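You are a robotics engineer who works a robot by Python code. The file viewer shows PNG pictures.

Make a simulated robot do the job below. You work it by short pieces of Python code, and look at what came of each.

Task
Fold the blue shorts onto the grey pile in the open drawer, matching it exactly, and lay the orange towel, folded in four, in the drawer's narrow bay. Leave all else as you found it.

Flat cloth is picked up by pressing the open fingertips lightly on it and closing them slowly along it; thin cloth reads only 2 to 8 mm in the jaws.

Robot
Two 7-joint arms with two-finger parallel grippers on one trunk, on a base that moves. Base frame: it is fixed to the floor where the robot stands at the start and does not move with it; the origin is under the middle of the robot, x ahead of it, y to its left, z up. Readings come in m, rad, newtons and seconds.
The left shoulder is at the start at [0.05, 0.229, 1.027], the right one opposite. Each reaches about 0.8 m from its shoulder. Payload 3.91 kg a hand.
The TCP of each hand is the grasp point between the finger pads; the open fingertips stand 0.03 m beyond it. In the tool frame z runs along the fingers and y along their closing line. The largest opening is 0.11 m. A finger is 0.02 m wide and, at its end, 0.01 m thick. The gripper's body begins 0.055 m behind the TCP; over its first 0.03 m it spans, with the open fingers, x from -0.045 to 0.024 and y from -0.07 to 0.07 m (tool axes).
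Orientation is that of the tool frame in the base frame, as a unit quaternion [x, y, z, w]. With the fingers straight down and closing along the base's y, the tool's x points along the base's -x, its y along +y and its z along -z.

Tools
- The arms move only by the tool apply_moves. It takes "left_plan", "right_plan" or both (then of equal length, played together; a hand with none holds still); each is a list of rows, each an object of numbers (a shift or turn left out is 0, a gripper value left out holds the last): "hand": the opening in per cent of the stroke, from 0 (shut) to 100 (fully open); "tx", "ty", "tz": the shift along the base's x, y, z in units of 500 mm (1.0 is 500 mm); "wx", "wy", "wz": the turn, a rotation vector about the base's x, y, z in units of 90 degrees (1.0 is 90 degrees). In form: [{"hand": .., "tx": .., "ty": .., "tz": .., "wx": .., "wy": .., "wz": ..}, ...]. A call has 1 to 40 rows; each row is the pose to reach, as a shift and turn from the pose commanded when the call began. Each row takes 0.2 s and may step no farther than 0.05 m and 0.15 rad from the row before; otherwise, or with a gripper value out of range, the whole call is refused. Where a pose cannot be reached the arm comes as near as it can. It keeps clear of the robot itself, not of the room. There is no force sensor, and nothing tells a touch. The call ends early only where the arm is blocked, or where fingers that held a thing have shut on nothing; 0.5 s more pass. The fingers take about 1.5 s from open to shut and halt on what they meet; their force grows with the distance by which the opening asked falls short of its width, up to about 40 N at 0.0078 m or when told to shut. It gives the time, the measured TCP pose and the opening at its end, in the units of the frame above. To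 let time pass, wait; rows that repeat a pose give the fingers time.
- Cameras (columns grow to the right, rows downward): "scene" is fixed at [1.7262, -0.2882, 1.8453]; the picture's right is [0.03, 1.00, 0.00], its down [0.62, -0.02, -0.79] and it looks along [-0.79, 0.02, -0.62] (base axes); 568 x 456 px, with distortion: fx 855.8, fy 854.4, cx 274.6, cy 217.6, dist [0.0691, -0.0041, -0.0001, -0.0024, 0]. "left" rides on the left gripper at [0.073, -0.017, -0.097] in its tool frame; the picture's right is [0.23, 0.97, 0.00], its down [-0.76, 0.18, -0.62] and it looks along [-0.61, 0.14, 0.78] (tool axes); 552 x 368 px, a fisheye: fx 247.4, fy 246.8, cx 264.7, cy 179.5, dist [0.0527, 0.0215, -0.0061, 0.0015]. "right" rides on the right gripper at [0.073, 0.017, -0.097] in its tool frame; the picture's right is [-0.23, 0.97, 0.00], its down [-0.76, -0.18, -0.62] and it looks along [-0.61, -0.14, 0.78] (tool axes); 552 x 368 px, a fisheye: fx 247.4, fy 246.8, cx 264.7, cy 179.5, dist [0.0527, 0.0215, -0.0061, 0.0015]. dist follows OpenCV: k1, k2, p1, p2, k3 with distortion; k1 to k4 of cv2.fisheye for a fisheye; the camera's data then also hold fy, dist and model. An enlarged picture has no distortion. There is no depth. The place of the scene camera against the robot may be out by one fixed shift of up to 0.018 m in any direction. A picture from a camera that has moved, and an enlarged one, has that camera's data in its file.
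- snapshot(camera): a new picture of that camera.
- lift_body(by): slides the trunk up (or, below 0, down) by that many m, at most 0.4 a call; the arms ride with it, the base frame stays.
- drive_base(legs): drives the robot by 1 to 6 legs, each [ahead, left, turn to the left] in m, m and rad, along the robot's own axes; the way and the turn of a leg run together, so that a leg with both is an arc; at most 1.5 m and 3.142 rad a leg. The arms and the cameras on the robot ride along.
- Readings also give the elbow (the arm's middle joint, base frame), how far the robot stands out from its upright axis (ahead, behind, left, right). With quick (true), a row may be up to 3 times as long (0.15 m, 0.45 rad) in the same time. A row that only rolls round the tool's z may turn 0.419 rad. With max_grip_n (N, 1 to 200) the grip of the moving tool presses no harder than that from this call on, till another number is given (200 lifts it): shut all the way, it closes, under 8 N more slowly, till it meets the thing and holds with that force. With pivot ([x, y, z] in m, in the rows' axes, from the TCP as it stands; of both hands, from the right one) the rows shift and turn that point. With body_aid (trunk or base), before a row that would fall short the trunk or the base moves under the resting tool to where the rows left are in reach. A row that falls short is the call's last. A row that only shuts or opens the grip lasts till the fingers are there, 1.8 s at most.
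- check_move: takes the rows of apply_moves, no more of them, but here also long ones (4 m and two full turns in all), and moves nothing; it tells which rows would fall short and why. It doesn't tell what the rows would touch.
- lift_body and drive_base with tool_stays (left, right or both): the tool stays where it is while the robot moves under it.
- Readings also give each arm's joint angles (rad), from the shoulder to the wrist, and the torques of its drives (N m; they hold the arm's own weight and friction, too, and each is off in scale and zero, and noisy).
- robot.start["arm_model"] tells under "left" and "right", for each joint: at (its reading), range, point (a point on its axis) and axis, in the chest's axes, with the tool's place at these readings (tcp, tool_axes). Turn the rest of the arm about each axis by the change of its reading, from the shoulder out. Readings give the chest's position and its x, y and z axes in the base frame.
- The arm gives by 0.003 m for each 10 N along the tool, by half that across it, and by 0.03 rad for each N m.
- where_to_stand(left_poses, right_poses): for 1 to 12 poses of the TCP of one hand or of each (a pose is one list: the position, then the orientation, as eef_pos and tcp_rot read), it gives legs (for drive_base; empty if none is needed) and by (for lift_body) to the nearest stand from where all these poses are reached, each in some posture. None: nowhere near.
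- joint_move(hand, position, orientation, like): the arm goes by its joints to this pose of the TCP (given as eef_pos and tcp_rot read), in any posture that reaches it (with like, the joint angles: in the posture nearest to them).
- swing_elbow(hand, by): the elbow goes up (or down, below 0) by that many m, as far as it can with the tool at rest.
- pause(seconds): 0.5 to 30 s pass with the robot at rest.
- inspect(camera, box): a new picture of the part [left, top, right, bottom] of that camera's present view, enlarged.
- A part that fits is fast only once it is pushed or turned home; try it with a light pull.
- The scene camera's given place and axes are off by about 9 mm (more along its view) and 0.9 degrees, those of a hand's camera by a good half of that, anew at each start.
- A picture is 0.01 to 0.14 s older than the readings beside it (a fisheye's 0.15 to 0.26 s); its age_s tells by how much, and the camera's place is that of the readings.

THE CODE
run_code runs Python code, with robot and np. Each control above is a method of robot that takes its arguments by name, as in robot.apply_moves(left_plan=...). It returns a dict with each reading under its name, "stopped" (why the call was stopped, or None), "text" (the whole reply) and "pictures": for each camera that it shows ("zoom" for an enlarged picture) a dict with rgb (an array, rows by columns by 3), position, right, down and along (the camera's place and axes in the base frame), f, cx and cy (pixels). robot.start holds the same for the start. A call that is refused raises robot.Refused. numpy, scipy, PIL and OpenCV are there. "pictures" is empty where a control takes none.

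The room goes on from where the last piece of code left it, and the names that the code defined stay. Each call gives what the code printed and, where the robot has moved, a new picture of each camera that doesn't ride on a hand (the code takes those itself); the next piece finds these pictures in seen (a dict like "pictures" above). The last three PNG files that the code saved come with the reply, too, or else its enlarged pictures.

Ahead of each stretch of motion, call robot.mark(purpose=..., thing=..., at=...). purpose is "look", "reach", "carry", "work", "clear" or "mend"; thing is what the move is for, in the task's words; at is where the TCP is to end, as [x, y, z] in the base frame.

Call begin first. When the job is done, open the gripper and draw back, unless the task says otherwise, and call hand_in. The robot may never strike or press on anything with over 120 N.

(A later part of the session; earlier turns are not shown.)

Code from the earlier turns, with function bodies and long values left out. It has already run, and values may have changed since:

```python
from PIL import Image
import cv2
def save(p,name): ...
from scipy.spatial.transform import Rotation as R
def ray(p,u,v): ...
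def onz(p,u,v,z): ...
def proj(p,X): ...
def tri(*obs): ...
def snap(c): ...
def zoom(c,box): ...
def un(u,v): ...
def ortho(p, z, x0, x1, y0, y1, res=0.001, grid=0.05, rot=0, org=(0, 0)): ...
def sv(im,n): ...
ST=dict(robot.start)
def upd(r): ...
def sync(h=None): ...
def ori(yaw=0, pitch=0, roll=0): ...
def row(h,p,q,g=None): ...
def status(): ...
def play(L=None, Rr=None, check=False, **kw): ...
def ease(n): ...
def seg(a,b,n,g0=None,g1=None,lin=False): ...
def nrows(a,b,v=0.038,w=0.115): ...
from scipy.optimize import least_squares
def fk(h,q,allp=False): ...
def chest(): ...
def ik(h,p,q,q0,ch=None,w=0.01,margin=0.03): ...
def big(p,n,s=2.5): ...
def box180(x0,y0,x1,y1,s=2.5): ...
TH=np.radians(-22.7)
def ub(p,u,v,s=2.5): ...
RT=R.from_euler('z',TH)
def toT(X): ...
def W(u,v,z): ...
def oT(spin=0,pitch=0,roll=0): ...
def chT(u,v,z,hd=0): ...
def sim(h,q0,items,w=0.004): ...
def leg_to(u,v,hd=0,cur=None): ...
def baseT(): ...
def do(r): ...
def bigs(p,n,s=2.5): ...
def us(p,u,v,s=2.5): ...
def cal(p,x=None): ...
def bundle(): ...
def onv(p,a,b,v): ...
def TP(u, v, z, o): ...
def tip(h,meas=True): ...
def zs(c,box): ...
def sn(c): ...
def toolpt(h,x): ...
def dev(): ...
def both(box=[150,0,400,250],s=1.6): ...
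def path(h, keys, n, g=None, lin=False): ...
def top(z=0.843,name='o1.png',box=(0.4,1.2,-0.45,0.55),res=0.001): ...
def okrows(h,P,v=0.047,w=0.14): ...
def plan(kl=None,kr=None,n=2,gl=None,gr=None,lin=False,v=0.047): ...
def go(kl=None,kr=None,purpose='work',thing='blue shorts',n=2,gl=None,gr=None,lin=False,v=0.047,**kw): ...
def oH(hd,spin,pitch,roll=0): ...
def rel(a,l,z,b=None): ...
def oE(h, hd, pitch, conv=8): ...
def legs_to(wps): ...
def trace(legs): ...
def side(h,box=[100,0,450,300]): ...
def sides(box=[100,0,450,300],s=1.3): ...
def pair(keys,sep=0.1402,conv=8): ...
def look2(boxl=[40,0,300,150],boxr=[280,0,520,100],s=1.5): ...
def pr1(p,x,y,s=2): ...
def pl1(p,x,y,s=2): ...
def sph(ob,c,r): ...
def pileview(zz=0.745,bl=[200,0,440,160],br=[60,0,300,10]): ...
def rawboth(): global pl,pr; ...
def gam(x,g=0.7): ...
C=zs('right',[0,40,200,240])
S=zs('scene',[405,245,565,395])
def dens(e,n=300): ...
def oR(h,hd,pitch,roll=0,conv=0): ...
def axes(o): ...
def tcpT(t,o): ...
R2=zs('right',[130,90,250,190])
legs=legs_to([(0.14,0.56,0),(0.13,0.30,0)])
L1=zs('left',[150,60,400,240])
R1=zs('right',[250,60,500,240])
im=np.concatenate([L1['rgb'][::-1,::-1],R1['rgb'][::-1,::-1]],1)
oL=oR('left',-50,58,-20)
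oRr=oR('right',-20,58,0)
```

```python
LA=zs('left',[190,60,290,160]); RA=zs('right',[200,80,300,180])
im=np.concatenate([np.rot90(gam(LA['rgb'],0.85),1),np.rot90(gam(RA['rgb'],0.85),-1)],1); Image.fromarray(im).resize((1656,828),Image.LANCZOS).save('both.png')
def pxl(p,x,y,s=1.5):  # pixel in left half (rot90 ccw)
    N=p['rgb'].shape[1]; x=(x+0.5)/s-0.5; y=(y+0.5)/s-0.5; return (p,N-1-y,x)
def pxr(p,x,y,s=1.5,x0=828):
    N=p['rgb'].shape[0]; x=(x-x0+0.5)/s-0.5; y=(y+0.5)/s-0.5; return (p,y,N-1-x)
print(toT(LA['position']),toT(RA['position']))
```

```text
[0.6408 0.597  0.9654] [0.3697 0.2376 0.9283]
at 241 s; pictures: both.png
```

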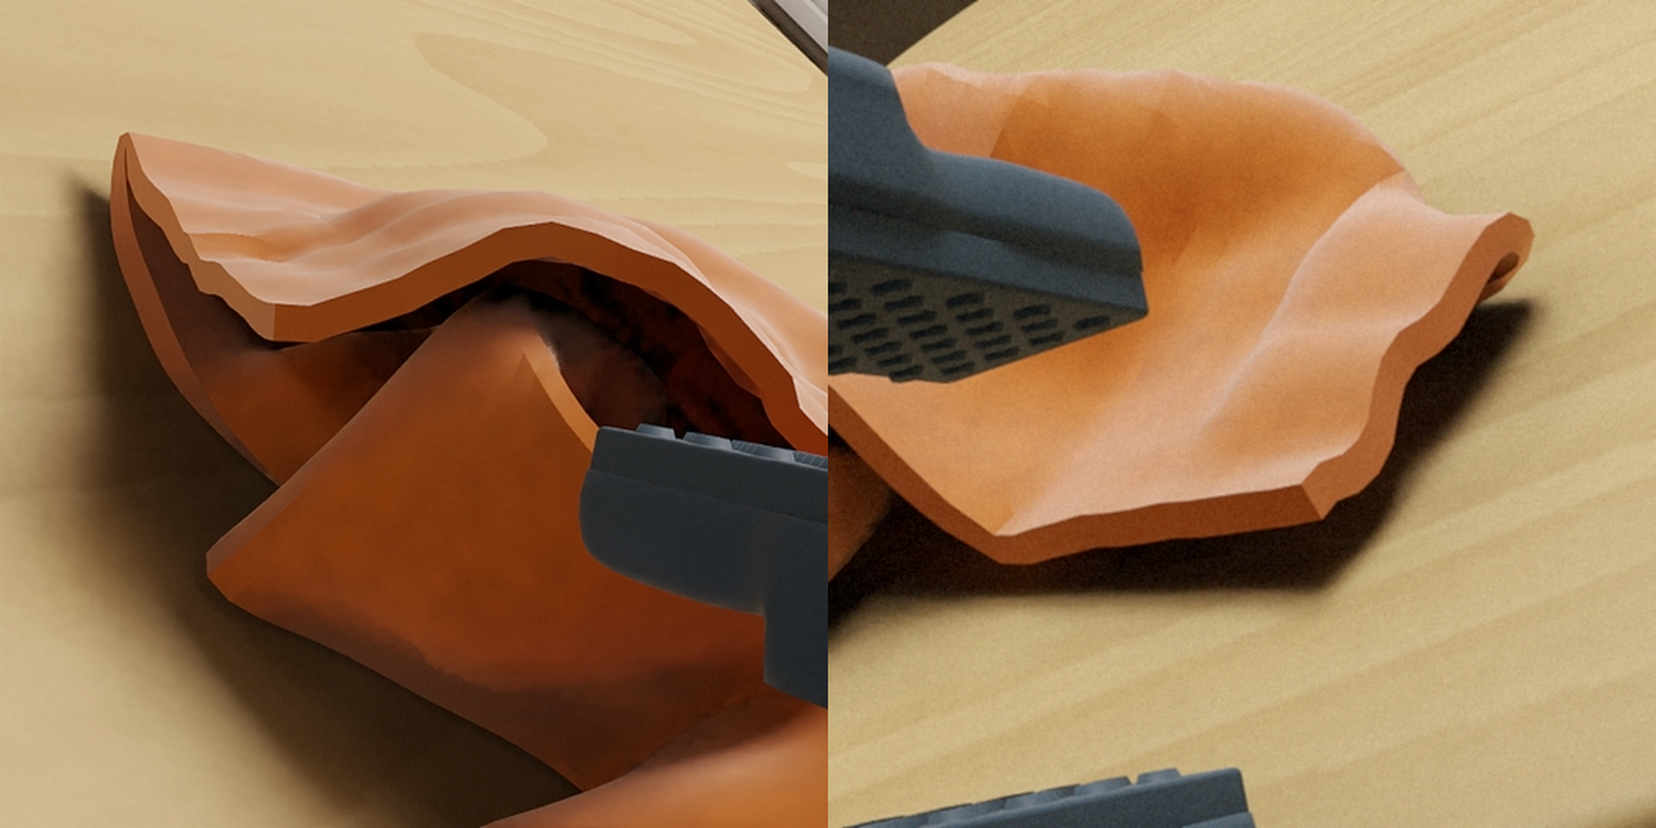

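```python
def T3(*o):
    x=tri(*o); return toT(x[0]),x[1]
print('C1',T3(pxr(RA,1303,485),us(S,441,148)))
print('C1 kink',toT(onz(*pxr(RA,1000,535),0.849)))
print('C1 fold',T3(pxr(RA,1515,215),us(S,268,218)))
print('shadow',toT(onz(*pxr(RA,1325,588),0.838)),toT(onz(*pxr(RA,1535,303),0.838)),toT(onz(*pxr(RA,900,598),0.838)))
print('C2',T3(pxl(LA,275,305),us(S,1074,797)),T3(pxl(LA,275,305),ub(C,143,352,2)))
print('F',T3(pxl(LA,125,133),us(S,712,1020)))
print('peak',T3(pxl(LA,552,222),us(S,1005,650)))
print('Sfold top',T3(pxl(LA,527,330),us(S,1012,648)),T3(pxl(LA,527,330),ub(C,240,375,2)))
print('Sfold corner',T3(pxl(LA,207,562),ub(C,143,437,2)))
# edge C2->F
for x in [(240,285),(190,245),(160,205)]:
    best=min((tri(pxl(LA,*x),us(S,*y)) for y in dens(np.array([(1074,797),(712,1020)],float))),key=lambda t:sum(t[1])); print(toT(best[0]),best[1])
for x in [(1350,448),(1395,340),(1450,285),(1490,232)]:
    best=min((tri(pxr(RA,*x),us(S,*y)) for y in dens(np.array([(441,148),(400,170),(345,186),(290,205),(265,222)],float))),key=lambda t:sum(t[1])); print(toT(best[0]),best[1])
```

```text
C1 (array([0.5589, 0.2527, 0.8511]), [0.0055, 0.0055])
C1 kink [0.5867 0.2971 0.849 ]
C1 fold (array([0.6026, 0.2218, 0.855 ]), [0.0052, 0.0052])
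shadow [0.5608 0.2612 0.838 ] [0.6161 0.2283 0.838 ] [0.6096 0.3205 0.838 ]
C2 (array([0.7214, 0.4091, 0.8704]), [0.0071, 0.0071]) (array([0.717 , 0.421 , 0.8862]), [0.0074, 0.0074])
F (array([0.7815, 0.3505, 0.8428]), [0.0075, 0.0075])
peak (array([0.7101, 0.3903, 0.8952]), [0.007, 0.007])
Sfold top (array([0.7013, 0.3922, 0.8856]), [0.0054, 0.0054]) (array([0.6995, 0.4036, 0.8979]), [0.0066, 0.0066])
Sfold corner (array([0.7042, 0.4157, 0.8577]), [0.0067, 0.0067])
[0.7243 0.4101 0.8709] [0.0052, 0.0052]
[0.729  0.4113 0.8725] [0.0025, 0.0025]
[0.7332 0.4121 0.8747] [0.001, 0.001]
[0.5605 0.2499 0.8521] [0.0026, 0.0026]
[0.5716 0.2443 0.8568] [0.0, 0.0]
[0.5807 0.237  0.8569] [0.0, 0.0]
[0.5882 0.2308 0.8581] [0.0, 0.0]
at 241 s; pictures: none, as the robot has not moved
```

```python
def ubb(p,x,y,s=1.5,x0=0): return ub(p,x-x0,y,s)
LB=zs('left',[120,70,220,170]); RB=zs('right',[215,140,315,240])
im=np.concatenate([np.rot90(gam(LB['rgb'],0.85),1),np.rot90(gam(RB['rgb'],0.85),-1)],1); Image.fromarray(im).resize((1656,828),Image.LANCZOS).save('both.png')
OB={'C2':[('n',pxl(LA,275,305)),('s',us(S,1074,797)),('o',ub(C,143,350,2))],
'F':[('n',pxl(LA,125,133)),('s',us(S,712,1020)),('o',ub(C,207,268,2))],
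'C1':[('n',pxr(RA,1303,485)),('s',us(S,441,148))],
'C4':[('n',ubb(L1,558,293)),('n',ubb(R1,1172,312,1.5,828)),('o',ub(C,680,866,2)),('o',ub(R2,838,1100,2))],
'C3':[('n',ubb(L1,290,168)),('s',us(S,1266,697)),('o',ub(C,80,608,2))]}
def bundle(x,ret=False):
    res=[];P={}
    for k,ob in OB.items():
        A_=np.zeros((3,3)); b_=np.zeros(3); rs=[]
        for t,o in ob:
            c,d=ray(*o); c=RT.inv().apply(c); d=RT.inv().apply(d)
            if t=='s': c=c+np.array([x[0],x[1],0])
            if t=='o': c=c+np.array([x[2],x[3],0])
            M=np.eye(3)-np.outer(d,d); A_+=M; b_+=M@c; rs.append((c,M))
        X=np.linalg.solve(A_,b_); P[k]=X.round(4)
        for c,M in rs: res+=list(M@(X-c))
    return (P,np.abs(res).max()) if ret else np.array(res)
s=least_squares(bundle,np.zeros(4)); print(s.x.round(4),bundle(s.x,True))
```

```text
[-0.0233  0.0013 -0.0133 -0.0023] ({'C2': array([0.7158, 0.4134, 0.8798]), 'F': array([0.7751, 0.356 , 0.8533]), 'C1': array([0.5431, 0.2529, 0.8575]), 'C4': array([0.5801, 0.3179, 0.848 ]), 'C3': array([0.645 , 0.4453, 0.8497])}, np.float64(0.006115131318086294))
at 241 s; pictures: both.png
```

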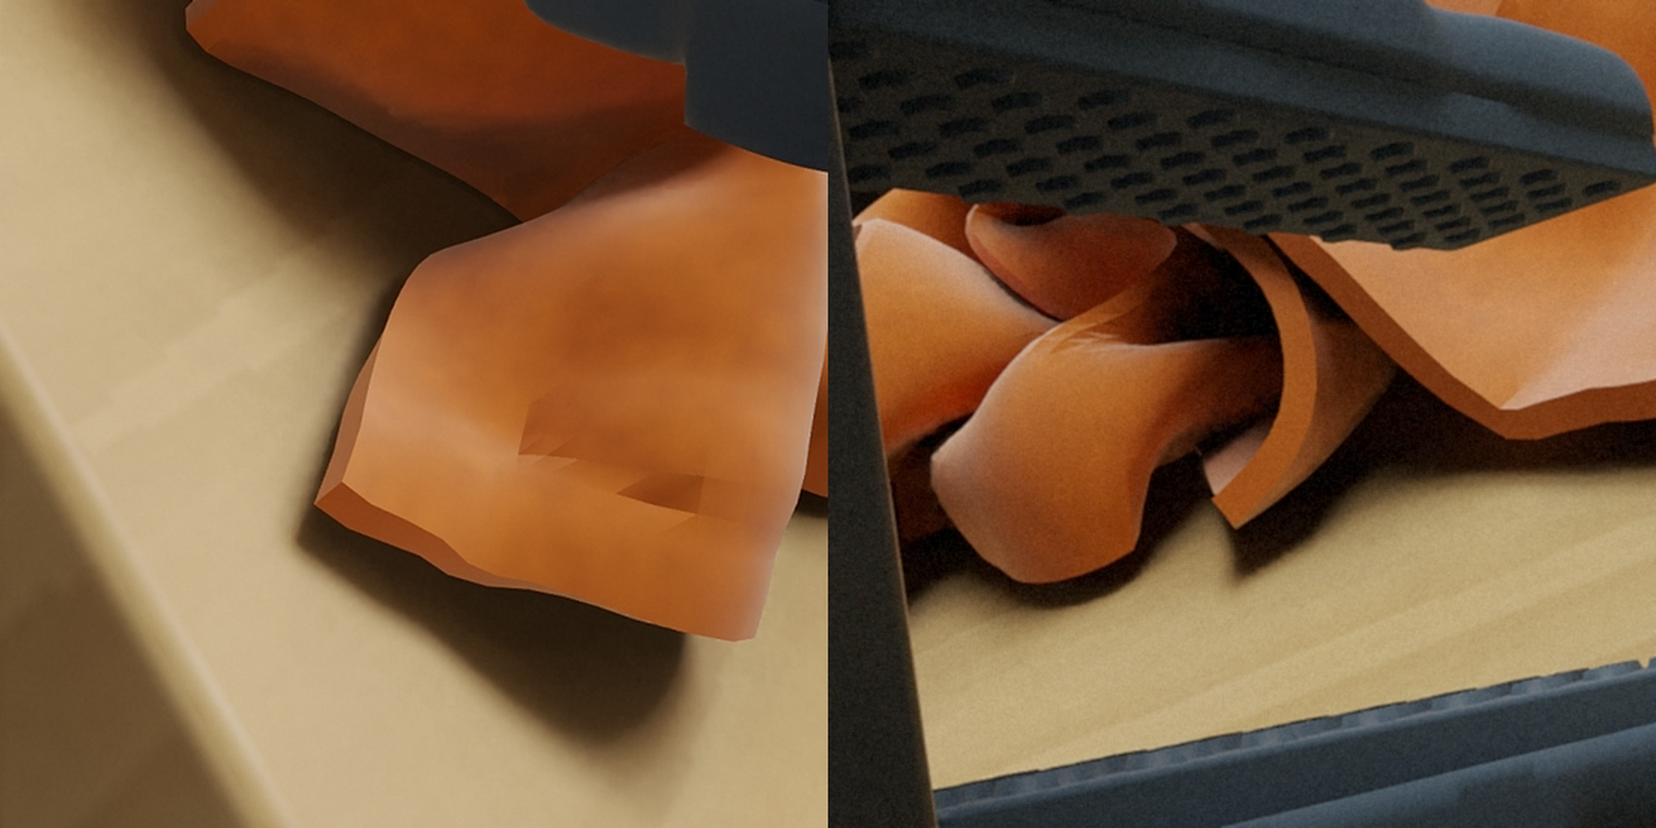

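```python
S2=zs('scene',[420,180,520,280])
im=cv2.resize(S2['rgb'],None,fx=2,fy=2,interpolation=cv2.INTER_CUBIC)
def fingerpts(h):
    p=np.array(ST[h+'_eef_pos']); o=R.from_quat(ST[h+'_tcp_rot']); g=ST[h+'_finger_gap']
    return np.array([p+o.apply([sx*0.008,sy*g/2,0.03]) for sy in(-1,1) for sx in(-1,1)])
for q in proj(S2,fingerpts('right')): cv2.circle(im,(int(q[0]*2),int(q[1]*2)),4,(255,0,0),-1)
sv(im,'o1.png')
a=ortho(L1,0.838,0.42,0.72,0.15,0.55,rot=TH,res=0.0007); b=ortho(R1,0.838,0.42,0.72,0.15,0.55,rot=TH,res=0.0007); c=ortho(sn('scene'),0.838,0.42,0.72,0.15,0.55,rot=TH,res=0.0007)
sv(np.concatenate([a,b,c],1),'o2.png')
```

```text
at 241 s; pictures: o1.png, o2.png
```

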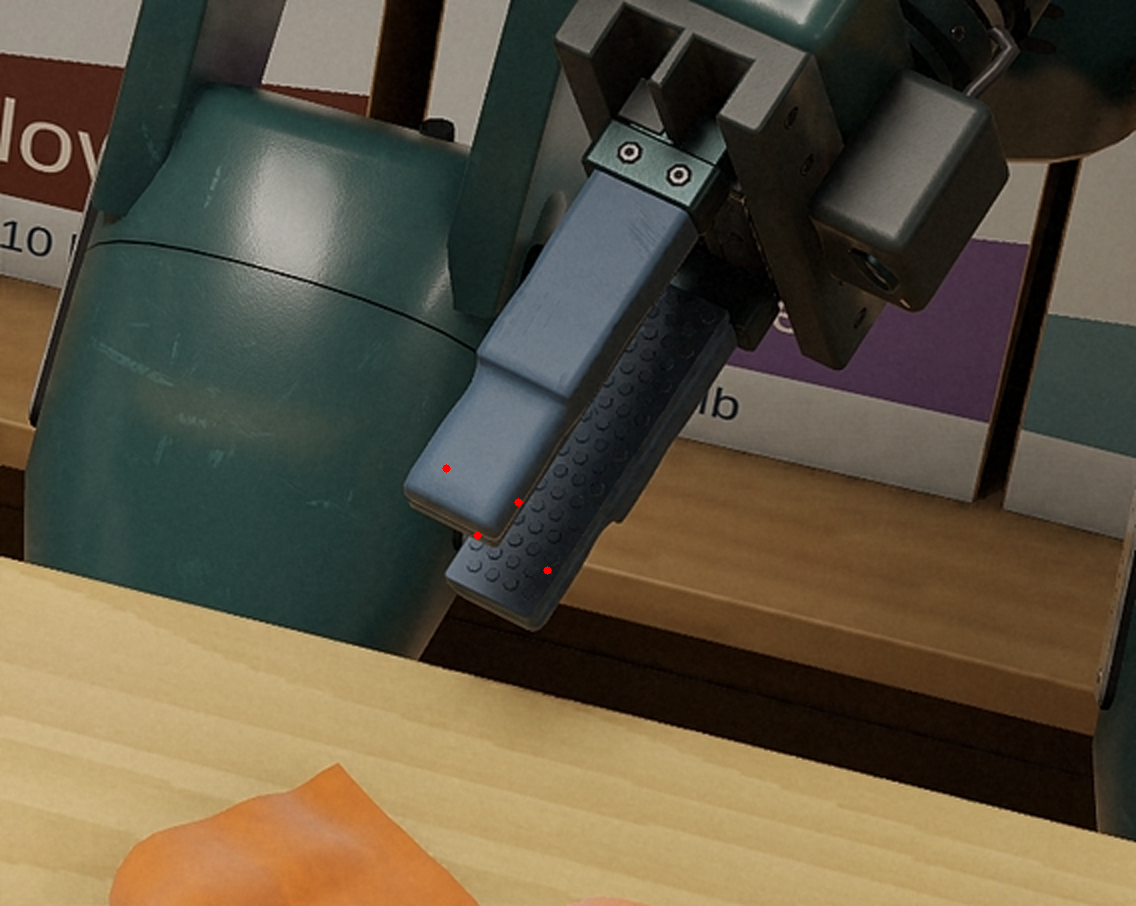

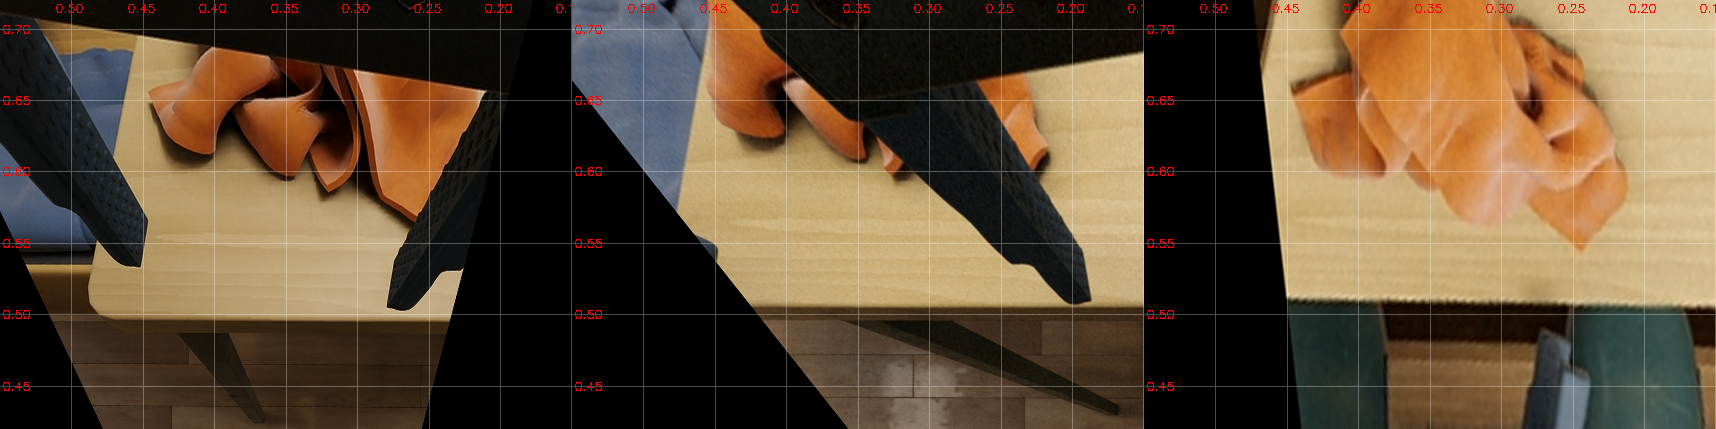

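```python
print(toT(onz(*pxr(RA,1303,485),0.853)),toT(onz(*pxl(LA,275,305),0.877)))
oL=oR('left',-52,58,-25); oRr=oR('right',-15,60,0)
print(axes(oL),axes(oRr))
gR=0.03
# lower pad edge at z=0.8465
zc=0.8475+gR/2*np.sin(np.radians(60))
r=go(kl=[(0.706,0.419,0.897,oL)],kr=[(0.535,0.262,zc,oRr)],purpose='reach',thing='orange towel',n=5,gl=27,gr=27)
dev()
def sv2(bl=[210,60,330,180],br=[200,60,320,180],g=0.85):
    global LA,RA
    LA=zs('left',bl); RA=zs('right',br)
    im=np.concatenate([np.rot90(gam(LA['rgb'],g),1),np.rot90(gam(RA['rgb'],g),-1)],1); Image.fromarray(im).resize((1656,828),Image.LANCZOS).save('both.png')
sv2()
S2=zs('scene',[415,215,568,368]); bigs(S2,'o1.png',2)
```

```text
[0.5535 0.2577 0.853 ] [0.7151 0.4104 0.877 ]
{'x': [0.58, 0.73, -0.36], 'y': [0.63, -0.12, 0.77], 'z': [0.52, -0.67, -0.53]} {'x': [-0.26, -0.97, 0.0], 'y': [-0.48, 0.13, -0.87], 'z': [0.84, -0.22, -0.5]}
left tip [0.7068 0.4197 0.8975] cmd [0.706 0.419 0.897] dev [0.0008 0.0007 0.0005] gap 0.0301 tq [13.81, -2.46, 6.13, -1.95, 0.06, 0.74, 0.0]
right tip [0.5289 0.2632 0.8645] cmd [0.535  0.262  0.8605] dev [-0.0061  0.0012  0.004 ] gap 0.0294 tq [13.02, 2.49, 1.42, -2.74, -0.94, 0.28, -0.01]
at 243 s; pictures: scene, both.png, o1.png
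```

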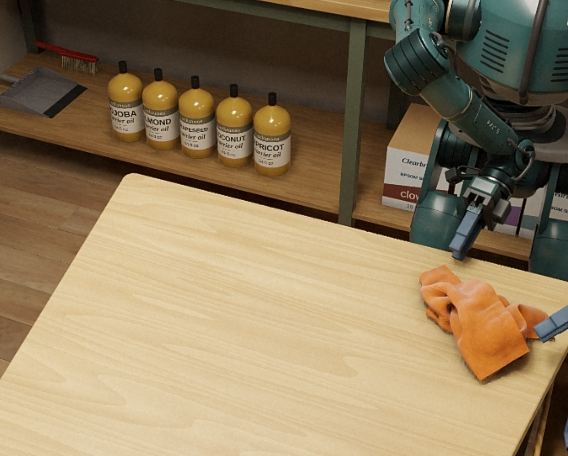

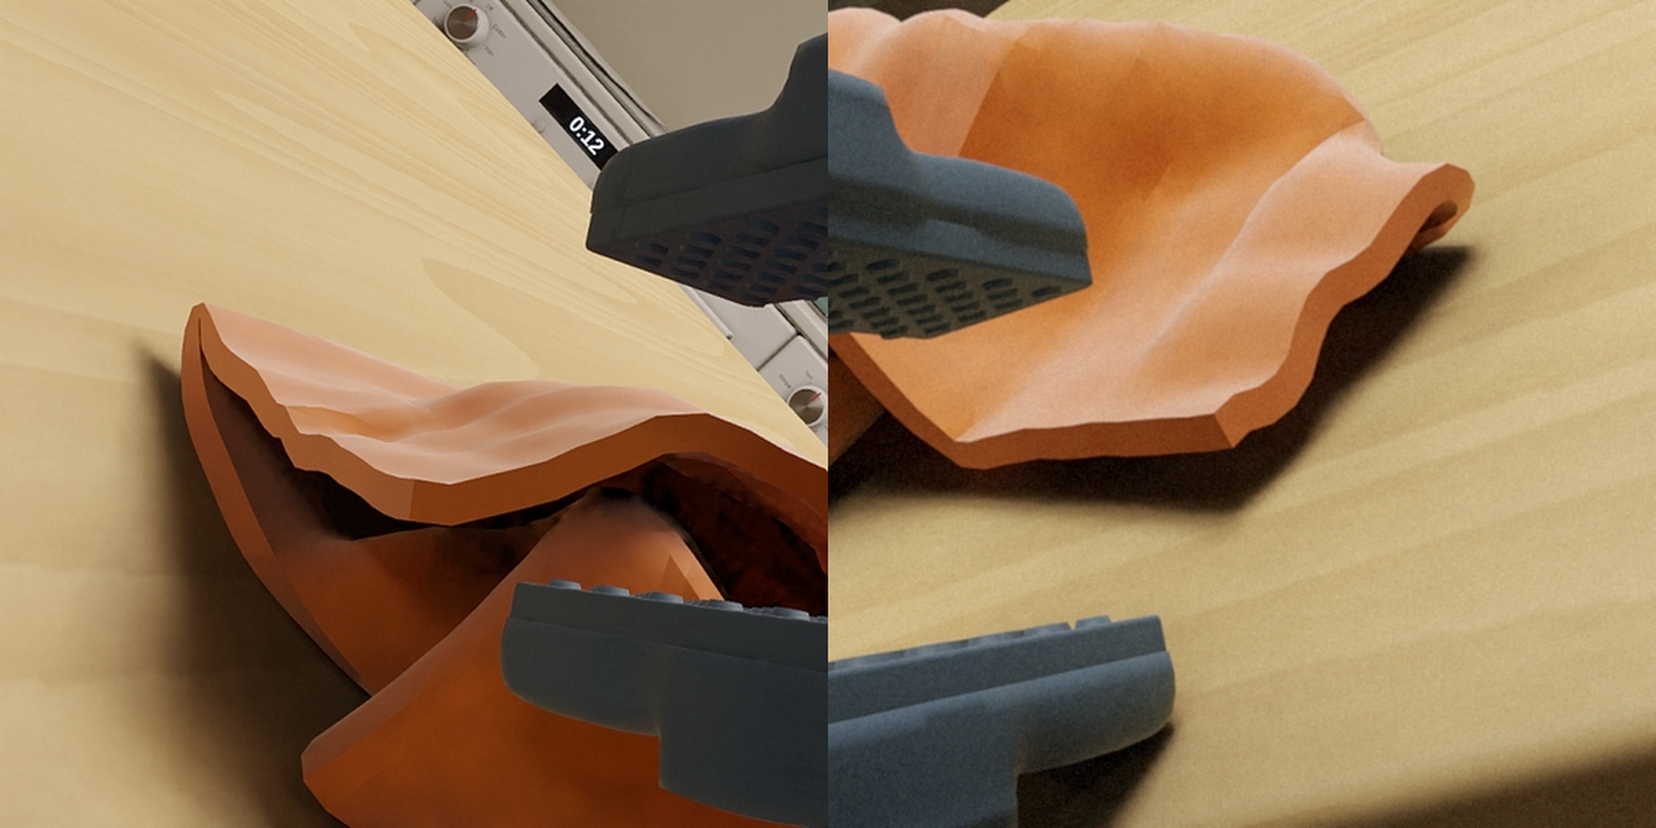

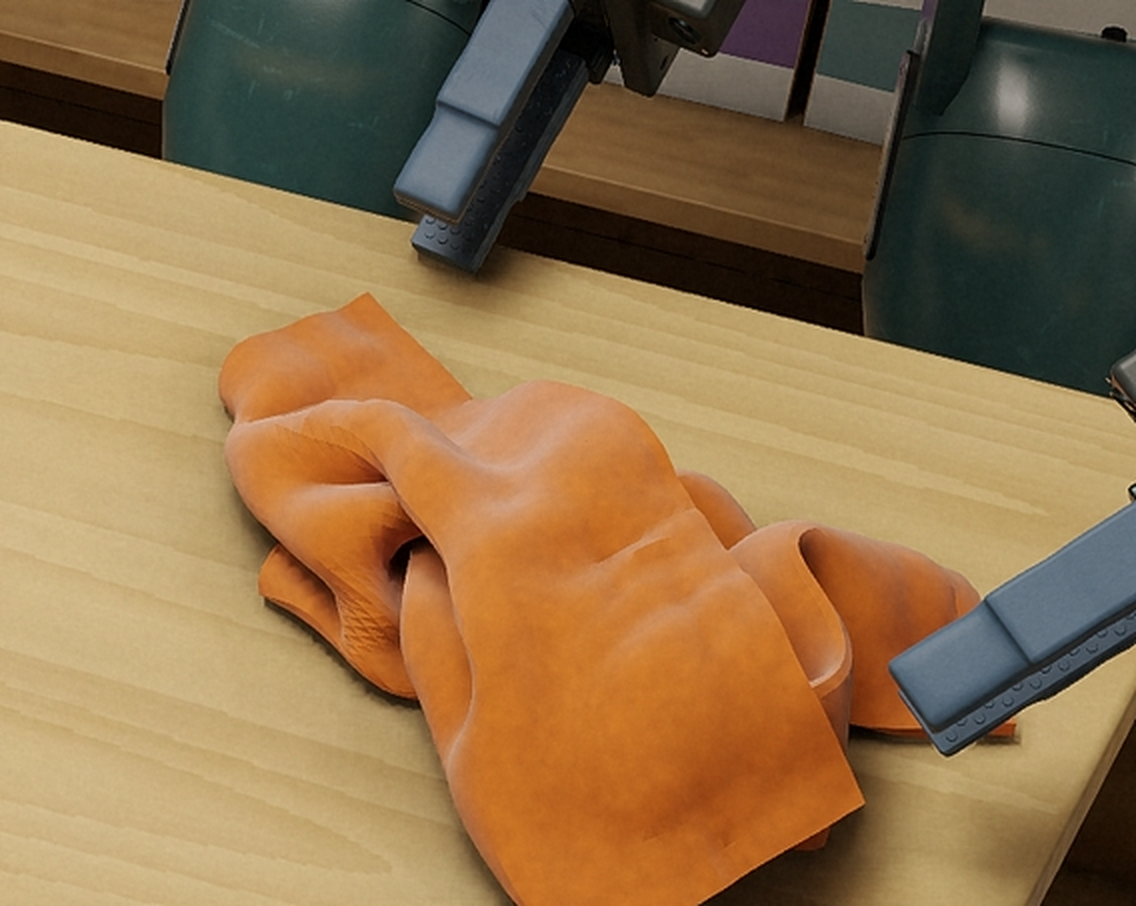

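```python
c1=toT(onz(*pxr(RA,1215,412),0.857)); print(c1, toT(onz(*pxr(RA,1240,515),0.845)),toT(onz(*pxr(RA,1162,617),0.852)))
fp=np.array([toT(x) for x in fingerpts('right')]); print(fp)
print(toT(onz(*pxl(LA,413,480),0.879)))
print(np.array([toT(x) for x in fingerpts('left')]))
def lowpad(h,u,v,z,o,g):
    # fingertip centre so that the lower pad's edge is at (u,v,z)
    y=(RT.inv()*o).apply([0,1,0]); y=y if y[2]>0 else -y
    c=np.array([u,v,z])+y*g/2; return (c[0],c[1],c[2],o)
o42=oR('right',-15,42,0)
k=lowpad('right',c1[0]-0.010,c1[1]-0.002,0.8500,o42,0.0294); print(k)
k0=lowpad('right',0.524,0.260,0.854,oR('right',-15,54,0),0.0294)
r=go(kr=[k0,k],purpose='reach',thing='orange towel',n=4)
dev(); sv2(); S2=zs('scene',[415,215,568,368]); bigs(S2,'o1.png',2)
```

```text
[0.5427 0.2549 0.857 ] [0.5436 0.2572 0.845 ] [0.5142 0.2608 0.852 ]
[[0.5381 0.2691 0.8772]
 [0.5341 0.2536 0.8772]
 [0.5237 0.2728 0.8518]
 [0.5197 0.2574 0.8519]]
[0.7169 0.415  0.879 ]
[[0.6927 0.4156 0.8888]
 [0.702  0.4274 0.8831]
 [0.7116 0.4119 0.912 ]
 [0.7209 0.4237 0.9063]]
(np.float64(0.5432519948601449), np.float64(0.2500726014986868), np.float64(0.8598362199134751), Rotation.from_matrix(array([[-6.11527040e-01, -5.87993674e-01,  5.29431882e-01],
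                            [-7.91223533e-01,  4.54453156e-01, -4.09191459e-01],
                            [-1.11022302e-16, -6.69130606e-01, -7.43144825e-01]])))
left tip [0.708  0.4197 0.8965] cmd [0.706 0.419 0.897] dev [ 0.002   0.0007 -0.0005] gap 0.0301 tq [13.32, -1.56, 6.15, -1.93, 0.0, 0.71, 0.01]
right tip [0.5429 0.251  0.8605] cmd [0.5433 0.2501 0.8598] dev [-0.0004  0.0009  0.0007] gap 0.0301 tq [14.33, 0.59, 6.06, 0.25, -0.68, -0.83, -0.01]
at 244 s; pictures: scene, both.png, o1.png
```

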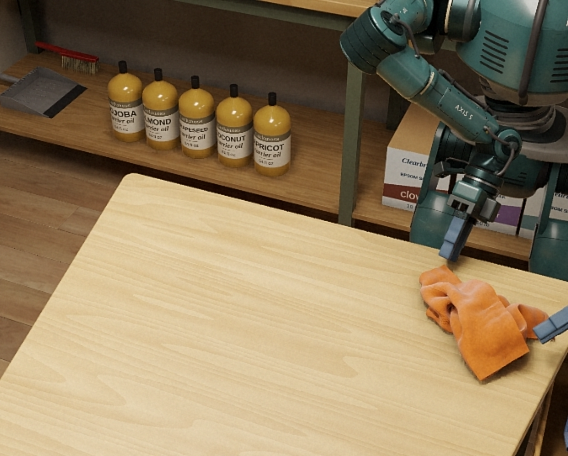

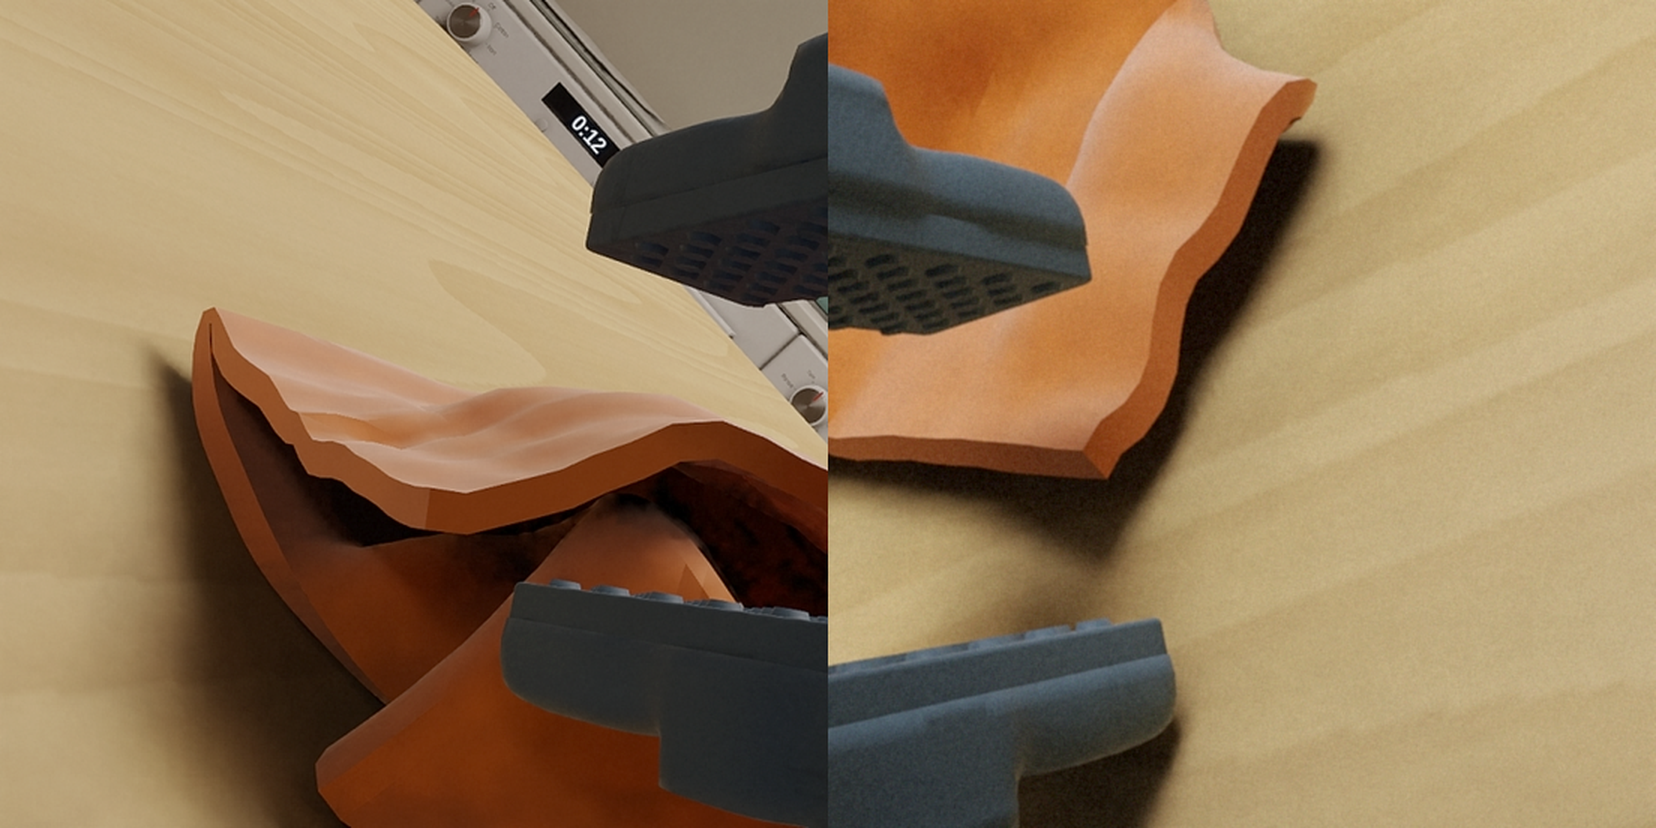

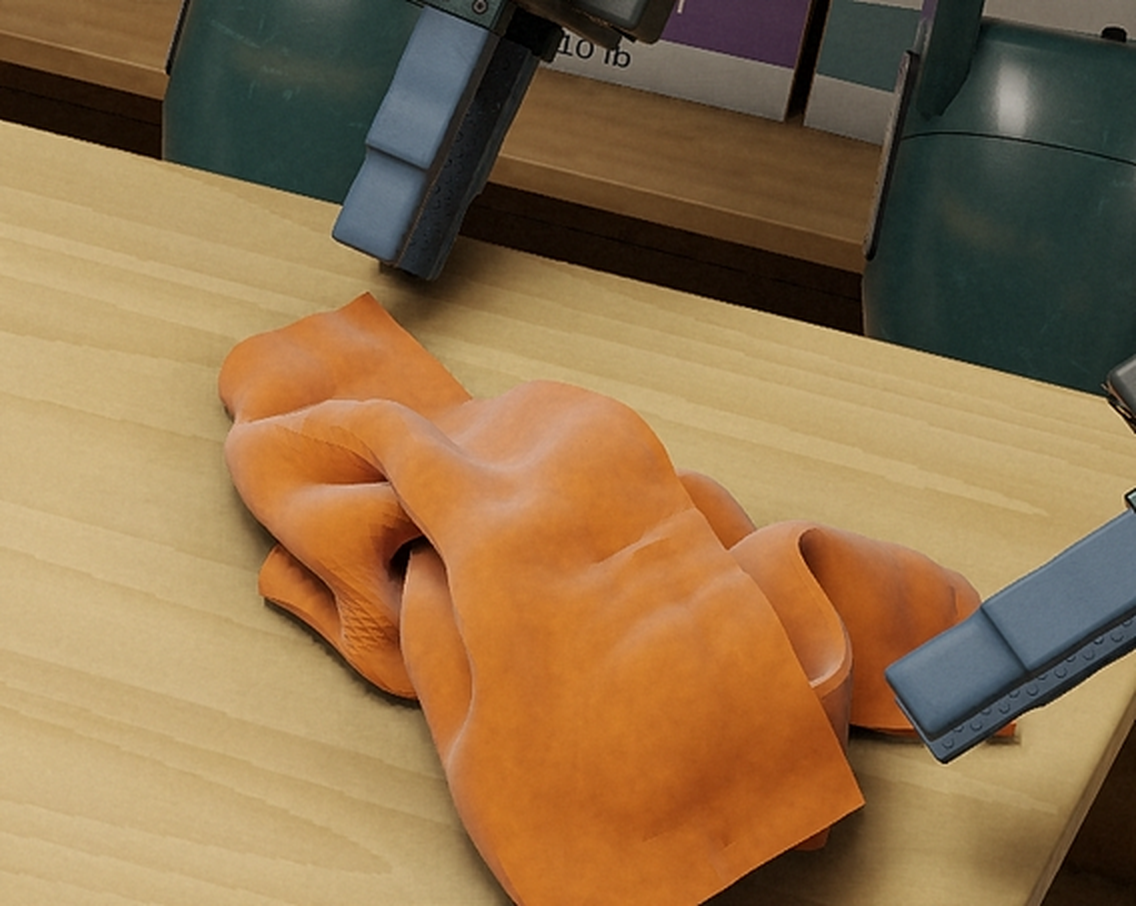

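```python
t=tip('right',False)
r=go(kl=[(0.722,0.401,0.891,oL)],kr=[(t[0]+0.021,t[1]-0.006,t[2]+0.0003,o42)],purpose='reach',thing='orange towel',n=5)
dev(); sv2(); S2=zs('scene',[415,215,568,368]); bigs(S2,'o1.png',2)
```

```text
left tip [0.7244 0.4019 0.8912] cmd [0.722 0.401 0.891] dev [0.0024 0.0009 0.0002] gap 0.0301 tq [14.15, -0.44, 6.08, -1.54, 0.11, 0.66, -0.02]
right tip [0.5642 0.2452 0.8604] cmd [0.5643 0.2441 0.8601] dev [-0.0001  0.0011  0.0003] gap 0.0301 tq [16.02, 1.37, 6.89, 0.25, -0.49, -0.68, -0.05]
at 246 s; pictures: scene, both.png, o1.png
```

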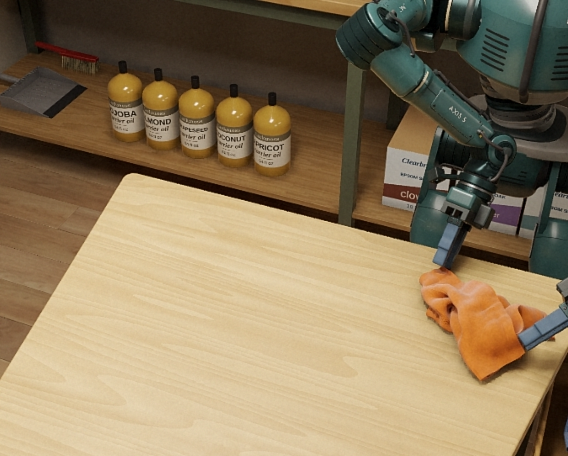

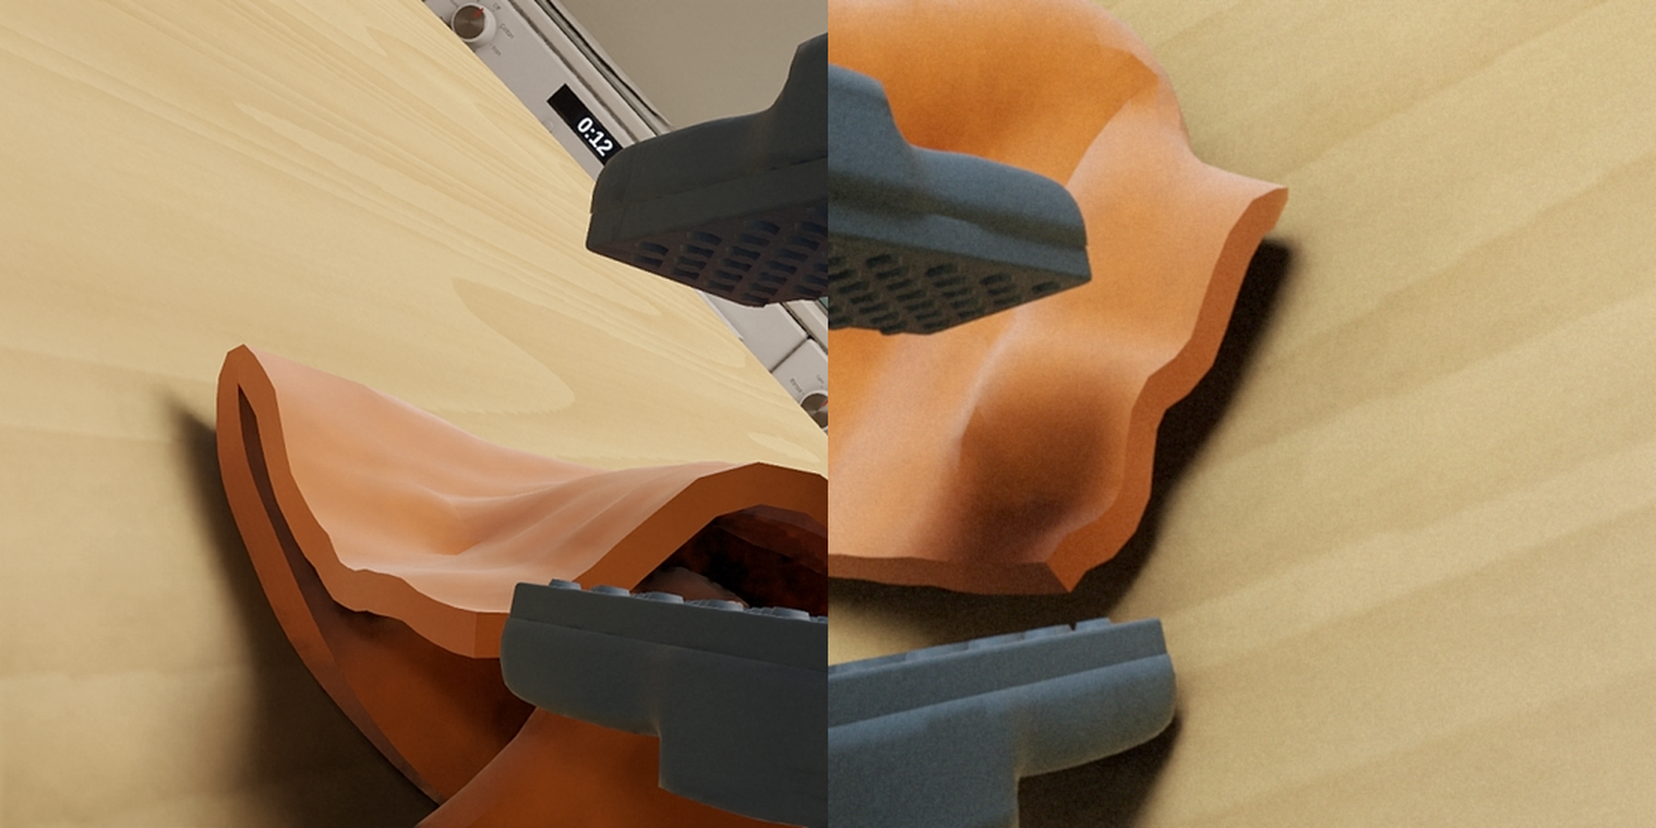

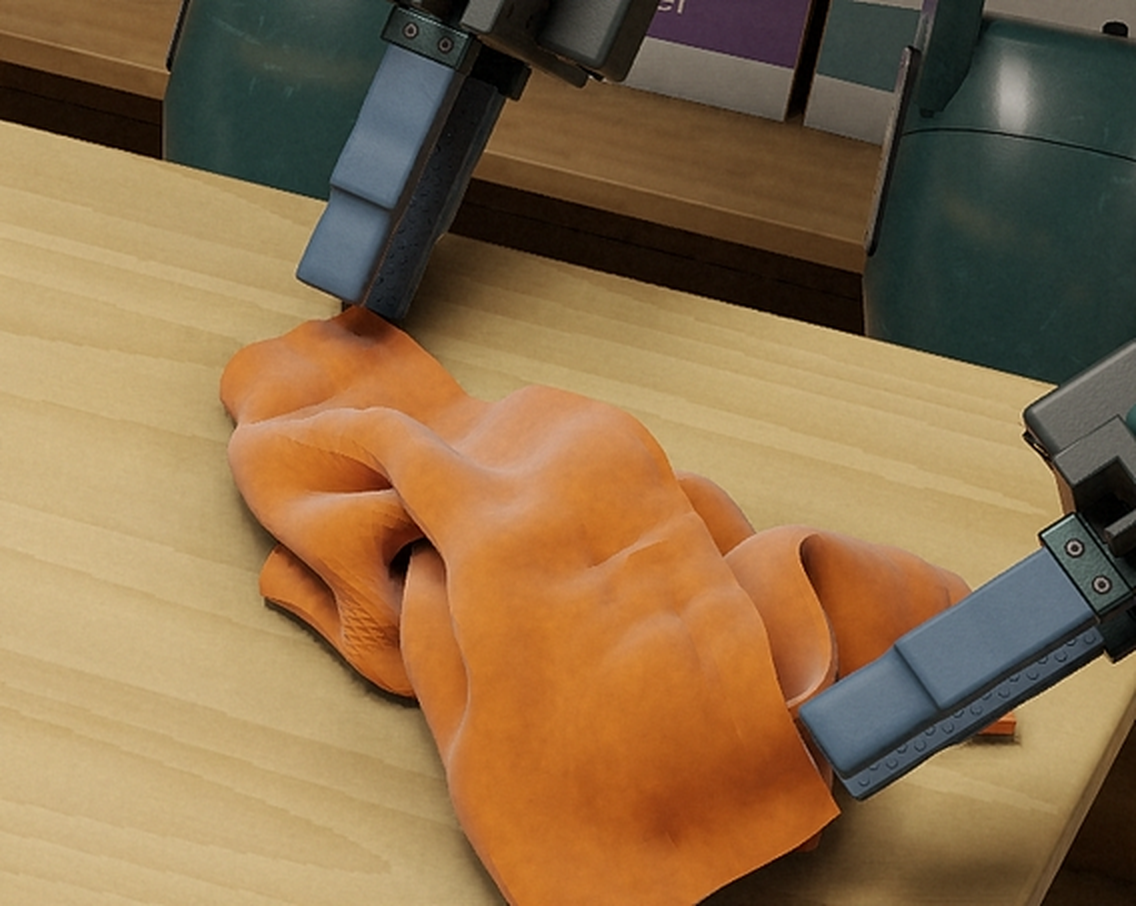

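```python
t=tip('right',False); y=(RT.inv()*o42).apply([0,1,0]); pad=t+y*0.015; print(pad)
hd=np.array([np.cos(np.radians(-15)),np.sin(np.radians(-15)),0])
def pk(a,z,p): x=pad+hd*a; return lowpad('right',x[0],x[1],z,oR('right',-15,p,0),0.030)
oL2=oR('left',-52,58,-38); ax=axes(oL2); d=np.array(ax['z']); y=np.array(ax['y'])
t=tip('left',False)
kl=[(*(t-0.014*d),oR('left',-52,58,-30)),(*(t-0.014*d-0.003*y),oL2),(*(t-0.002*d-0.003*y),oL2)]
r=go(kl=kl,kr=[pk(0.002,0.8535,51),pk(0.005,0.8575,60),pk(0.009,0.862,69)],purpose='reach',thing='orange towel',n=9,gl=[27,30,44,44],lin=True)
dev(); sv2([190,60,330,200],[200,60,320,180]); S2=zs('scene',[415,215,568,368]); bigs(S2,'o1.png',2)
```

```text
[0.55353266 0.2469851  0.85006304]
left tip [0.7197 0.4028 0.8905] cmd [0.7187 0.4022 0.89  ] dev [0.001  0.0006 0.0005] gap 0.0487 tq [15.02, -0.75, 6.19, -1.55, 0.12, 0.66, -0.07]
right tip [0.567  0.2444 0.8761] cmd [0.5674 0.2433 0.876 ] dev [-0.0004  0.0011  0.0001] gap 0.0301 tq [14.64, 1.37, 4.99, 0.3, -0.46, -1.14, -0.02]
at 248 s; pictures: scene, both.png, o1.png
```

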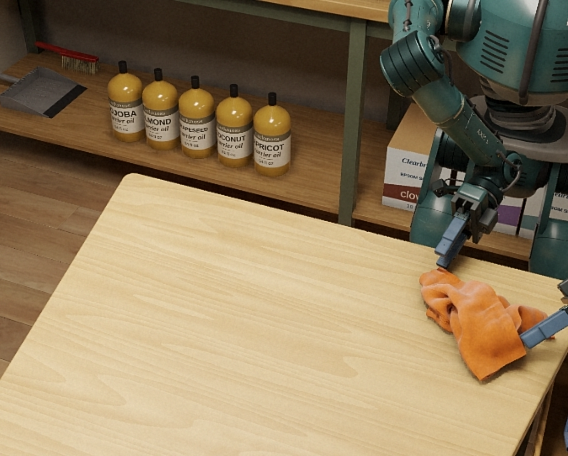

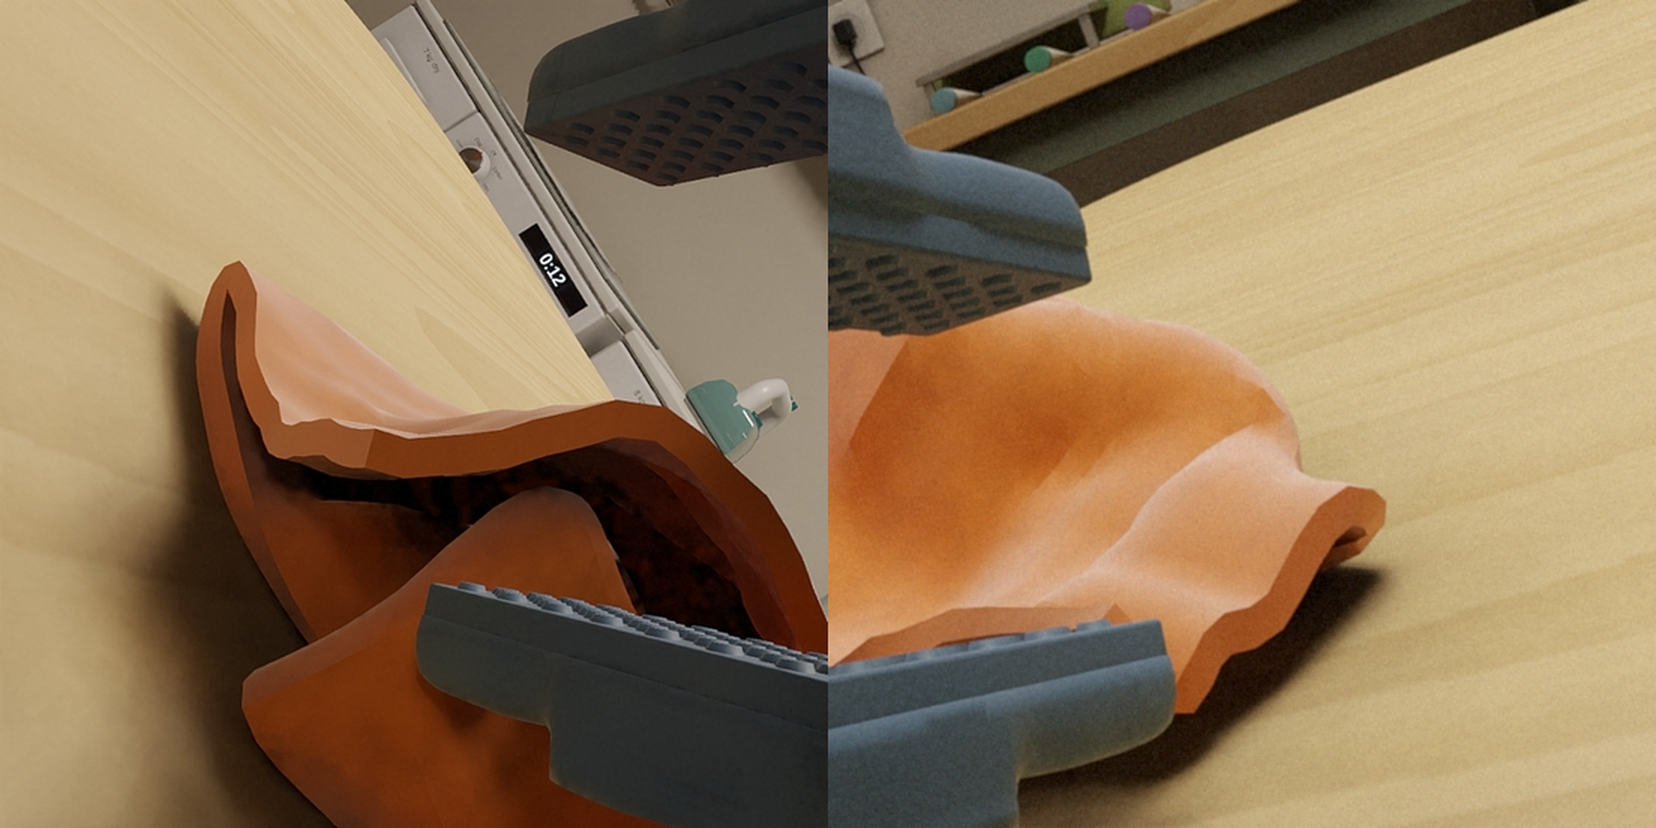

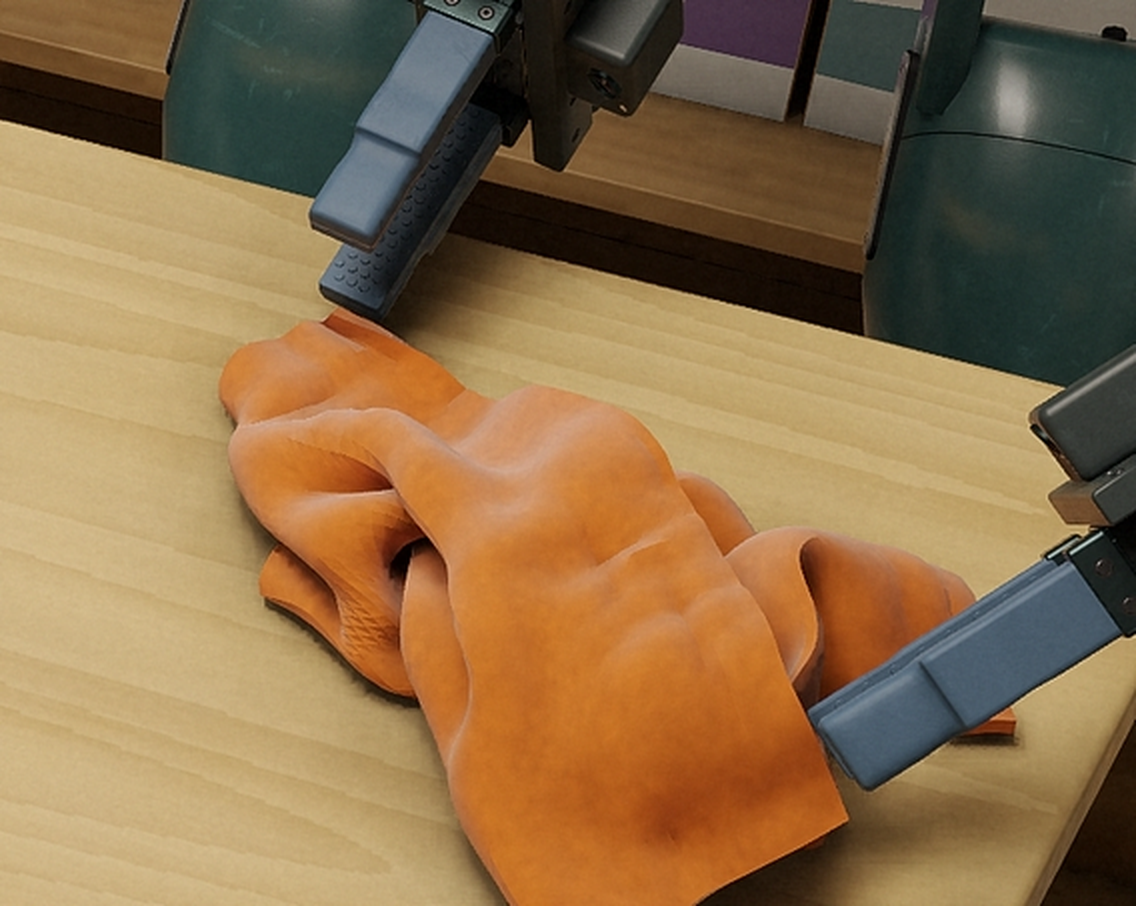

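```python
t=tip('left',False)
x=np.array(ax['x'])
r=go(kl=[(*(t+0.036*d+0.003*y+0.001*x),oL2)],kr=[pk(-0.008,0.857,69)],purpose='reach',thing='orange towel',n=6)
dev(); sv2([190,60,330,200],[200,60,320,180]); S2=zs('scene',[415,215,568,368]); bigs(S2,'o1.png',2)
```

```text
left tip [0.7407 0.3794 0.8735] cmd [0.7401 0.379  0.8724] dev [0.0006 0.0004 0.0011] gap 0.0485 tq [13.95, -1.25, 5.41, -1.74, 0.12, 0.38, -0.15]
right tip [0.5505 0.2482 0.8709] cmd [0.551  0.2477 0.871 ] dev [-0.0005  0.0005 -0.0001] gap 0.0301 tq [13.97, 0.55, 4.92, 0.42, -0.39, -1.14, -0.04]
at 250 s; pictures: scene, both.png, o1.png
```

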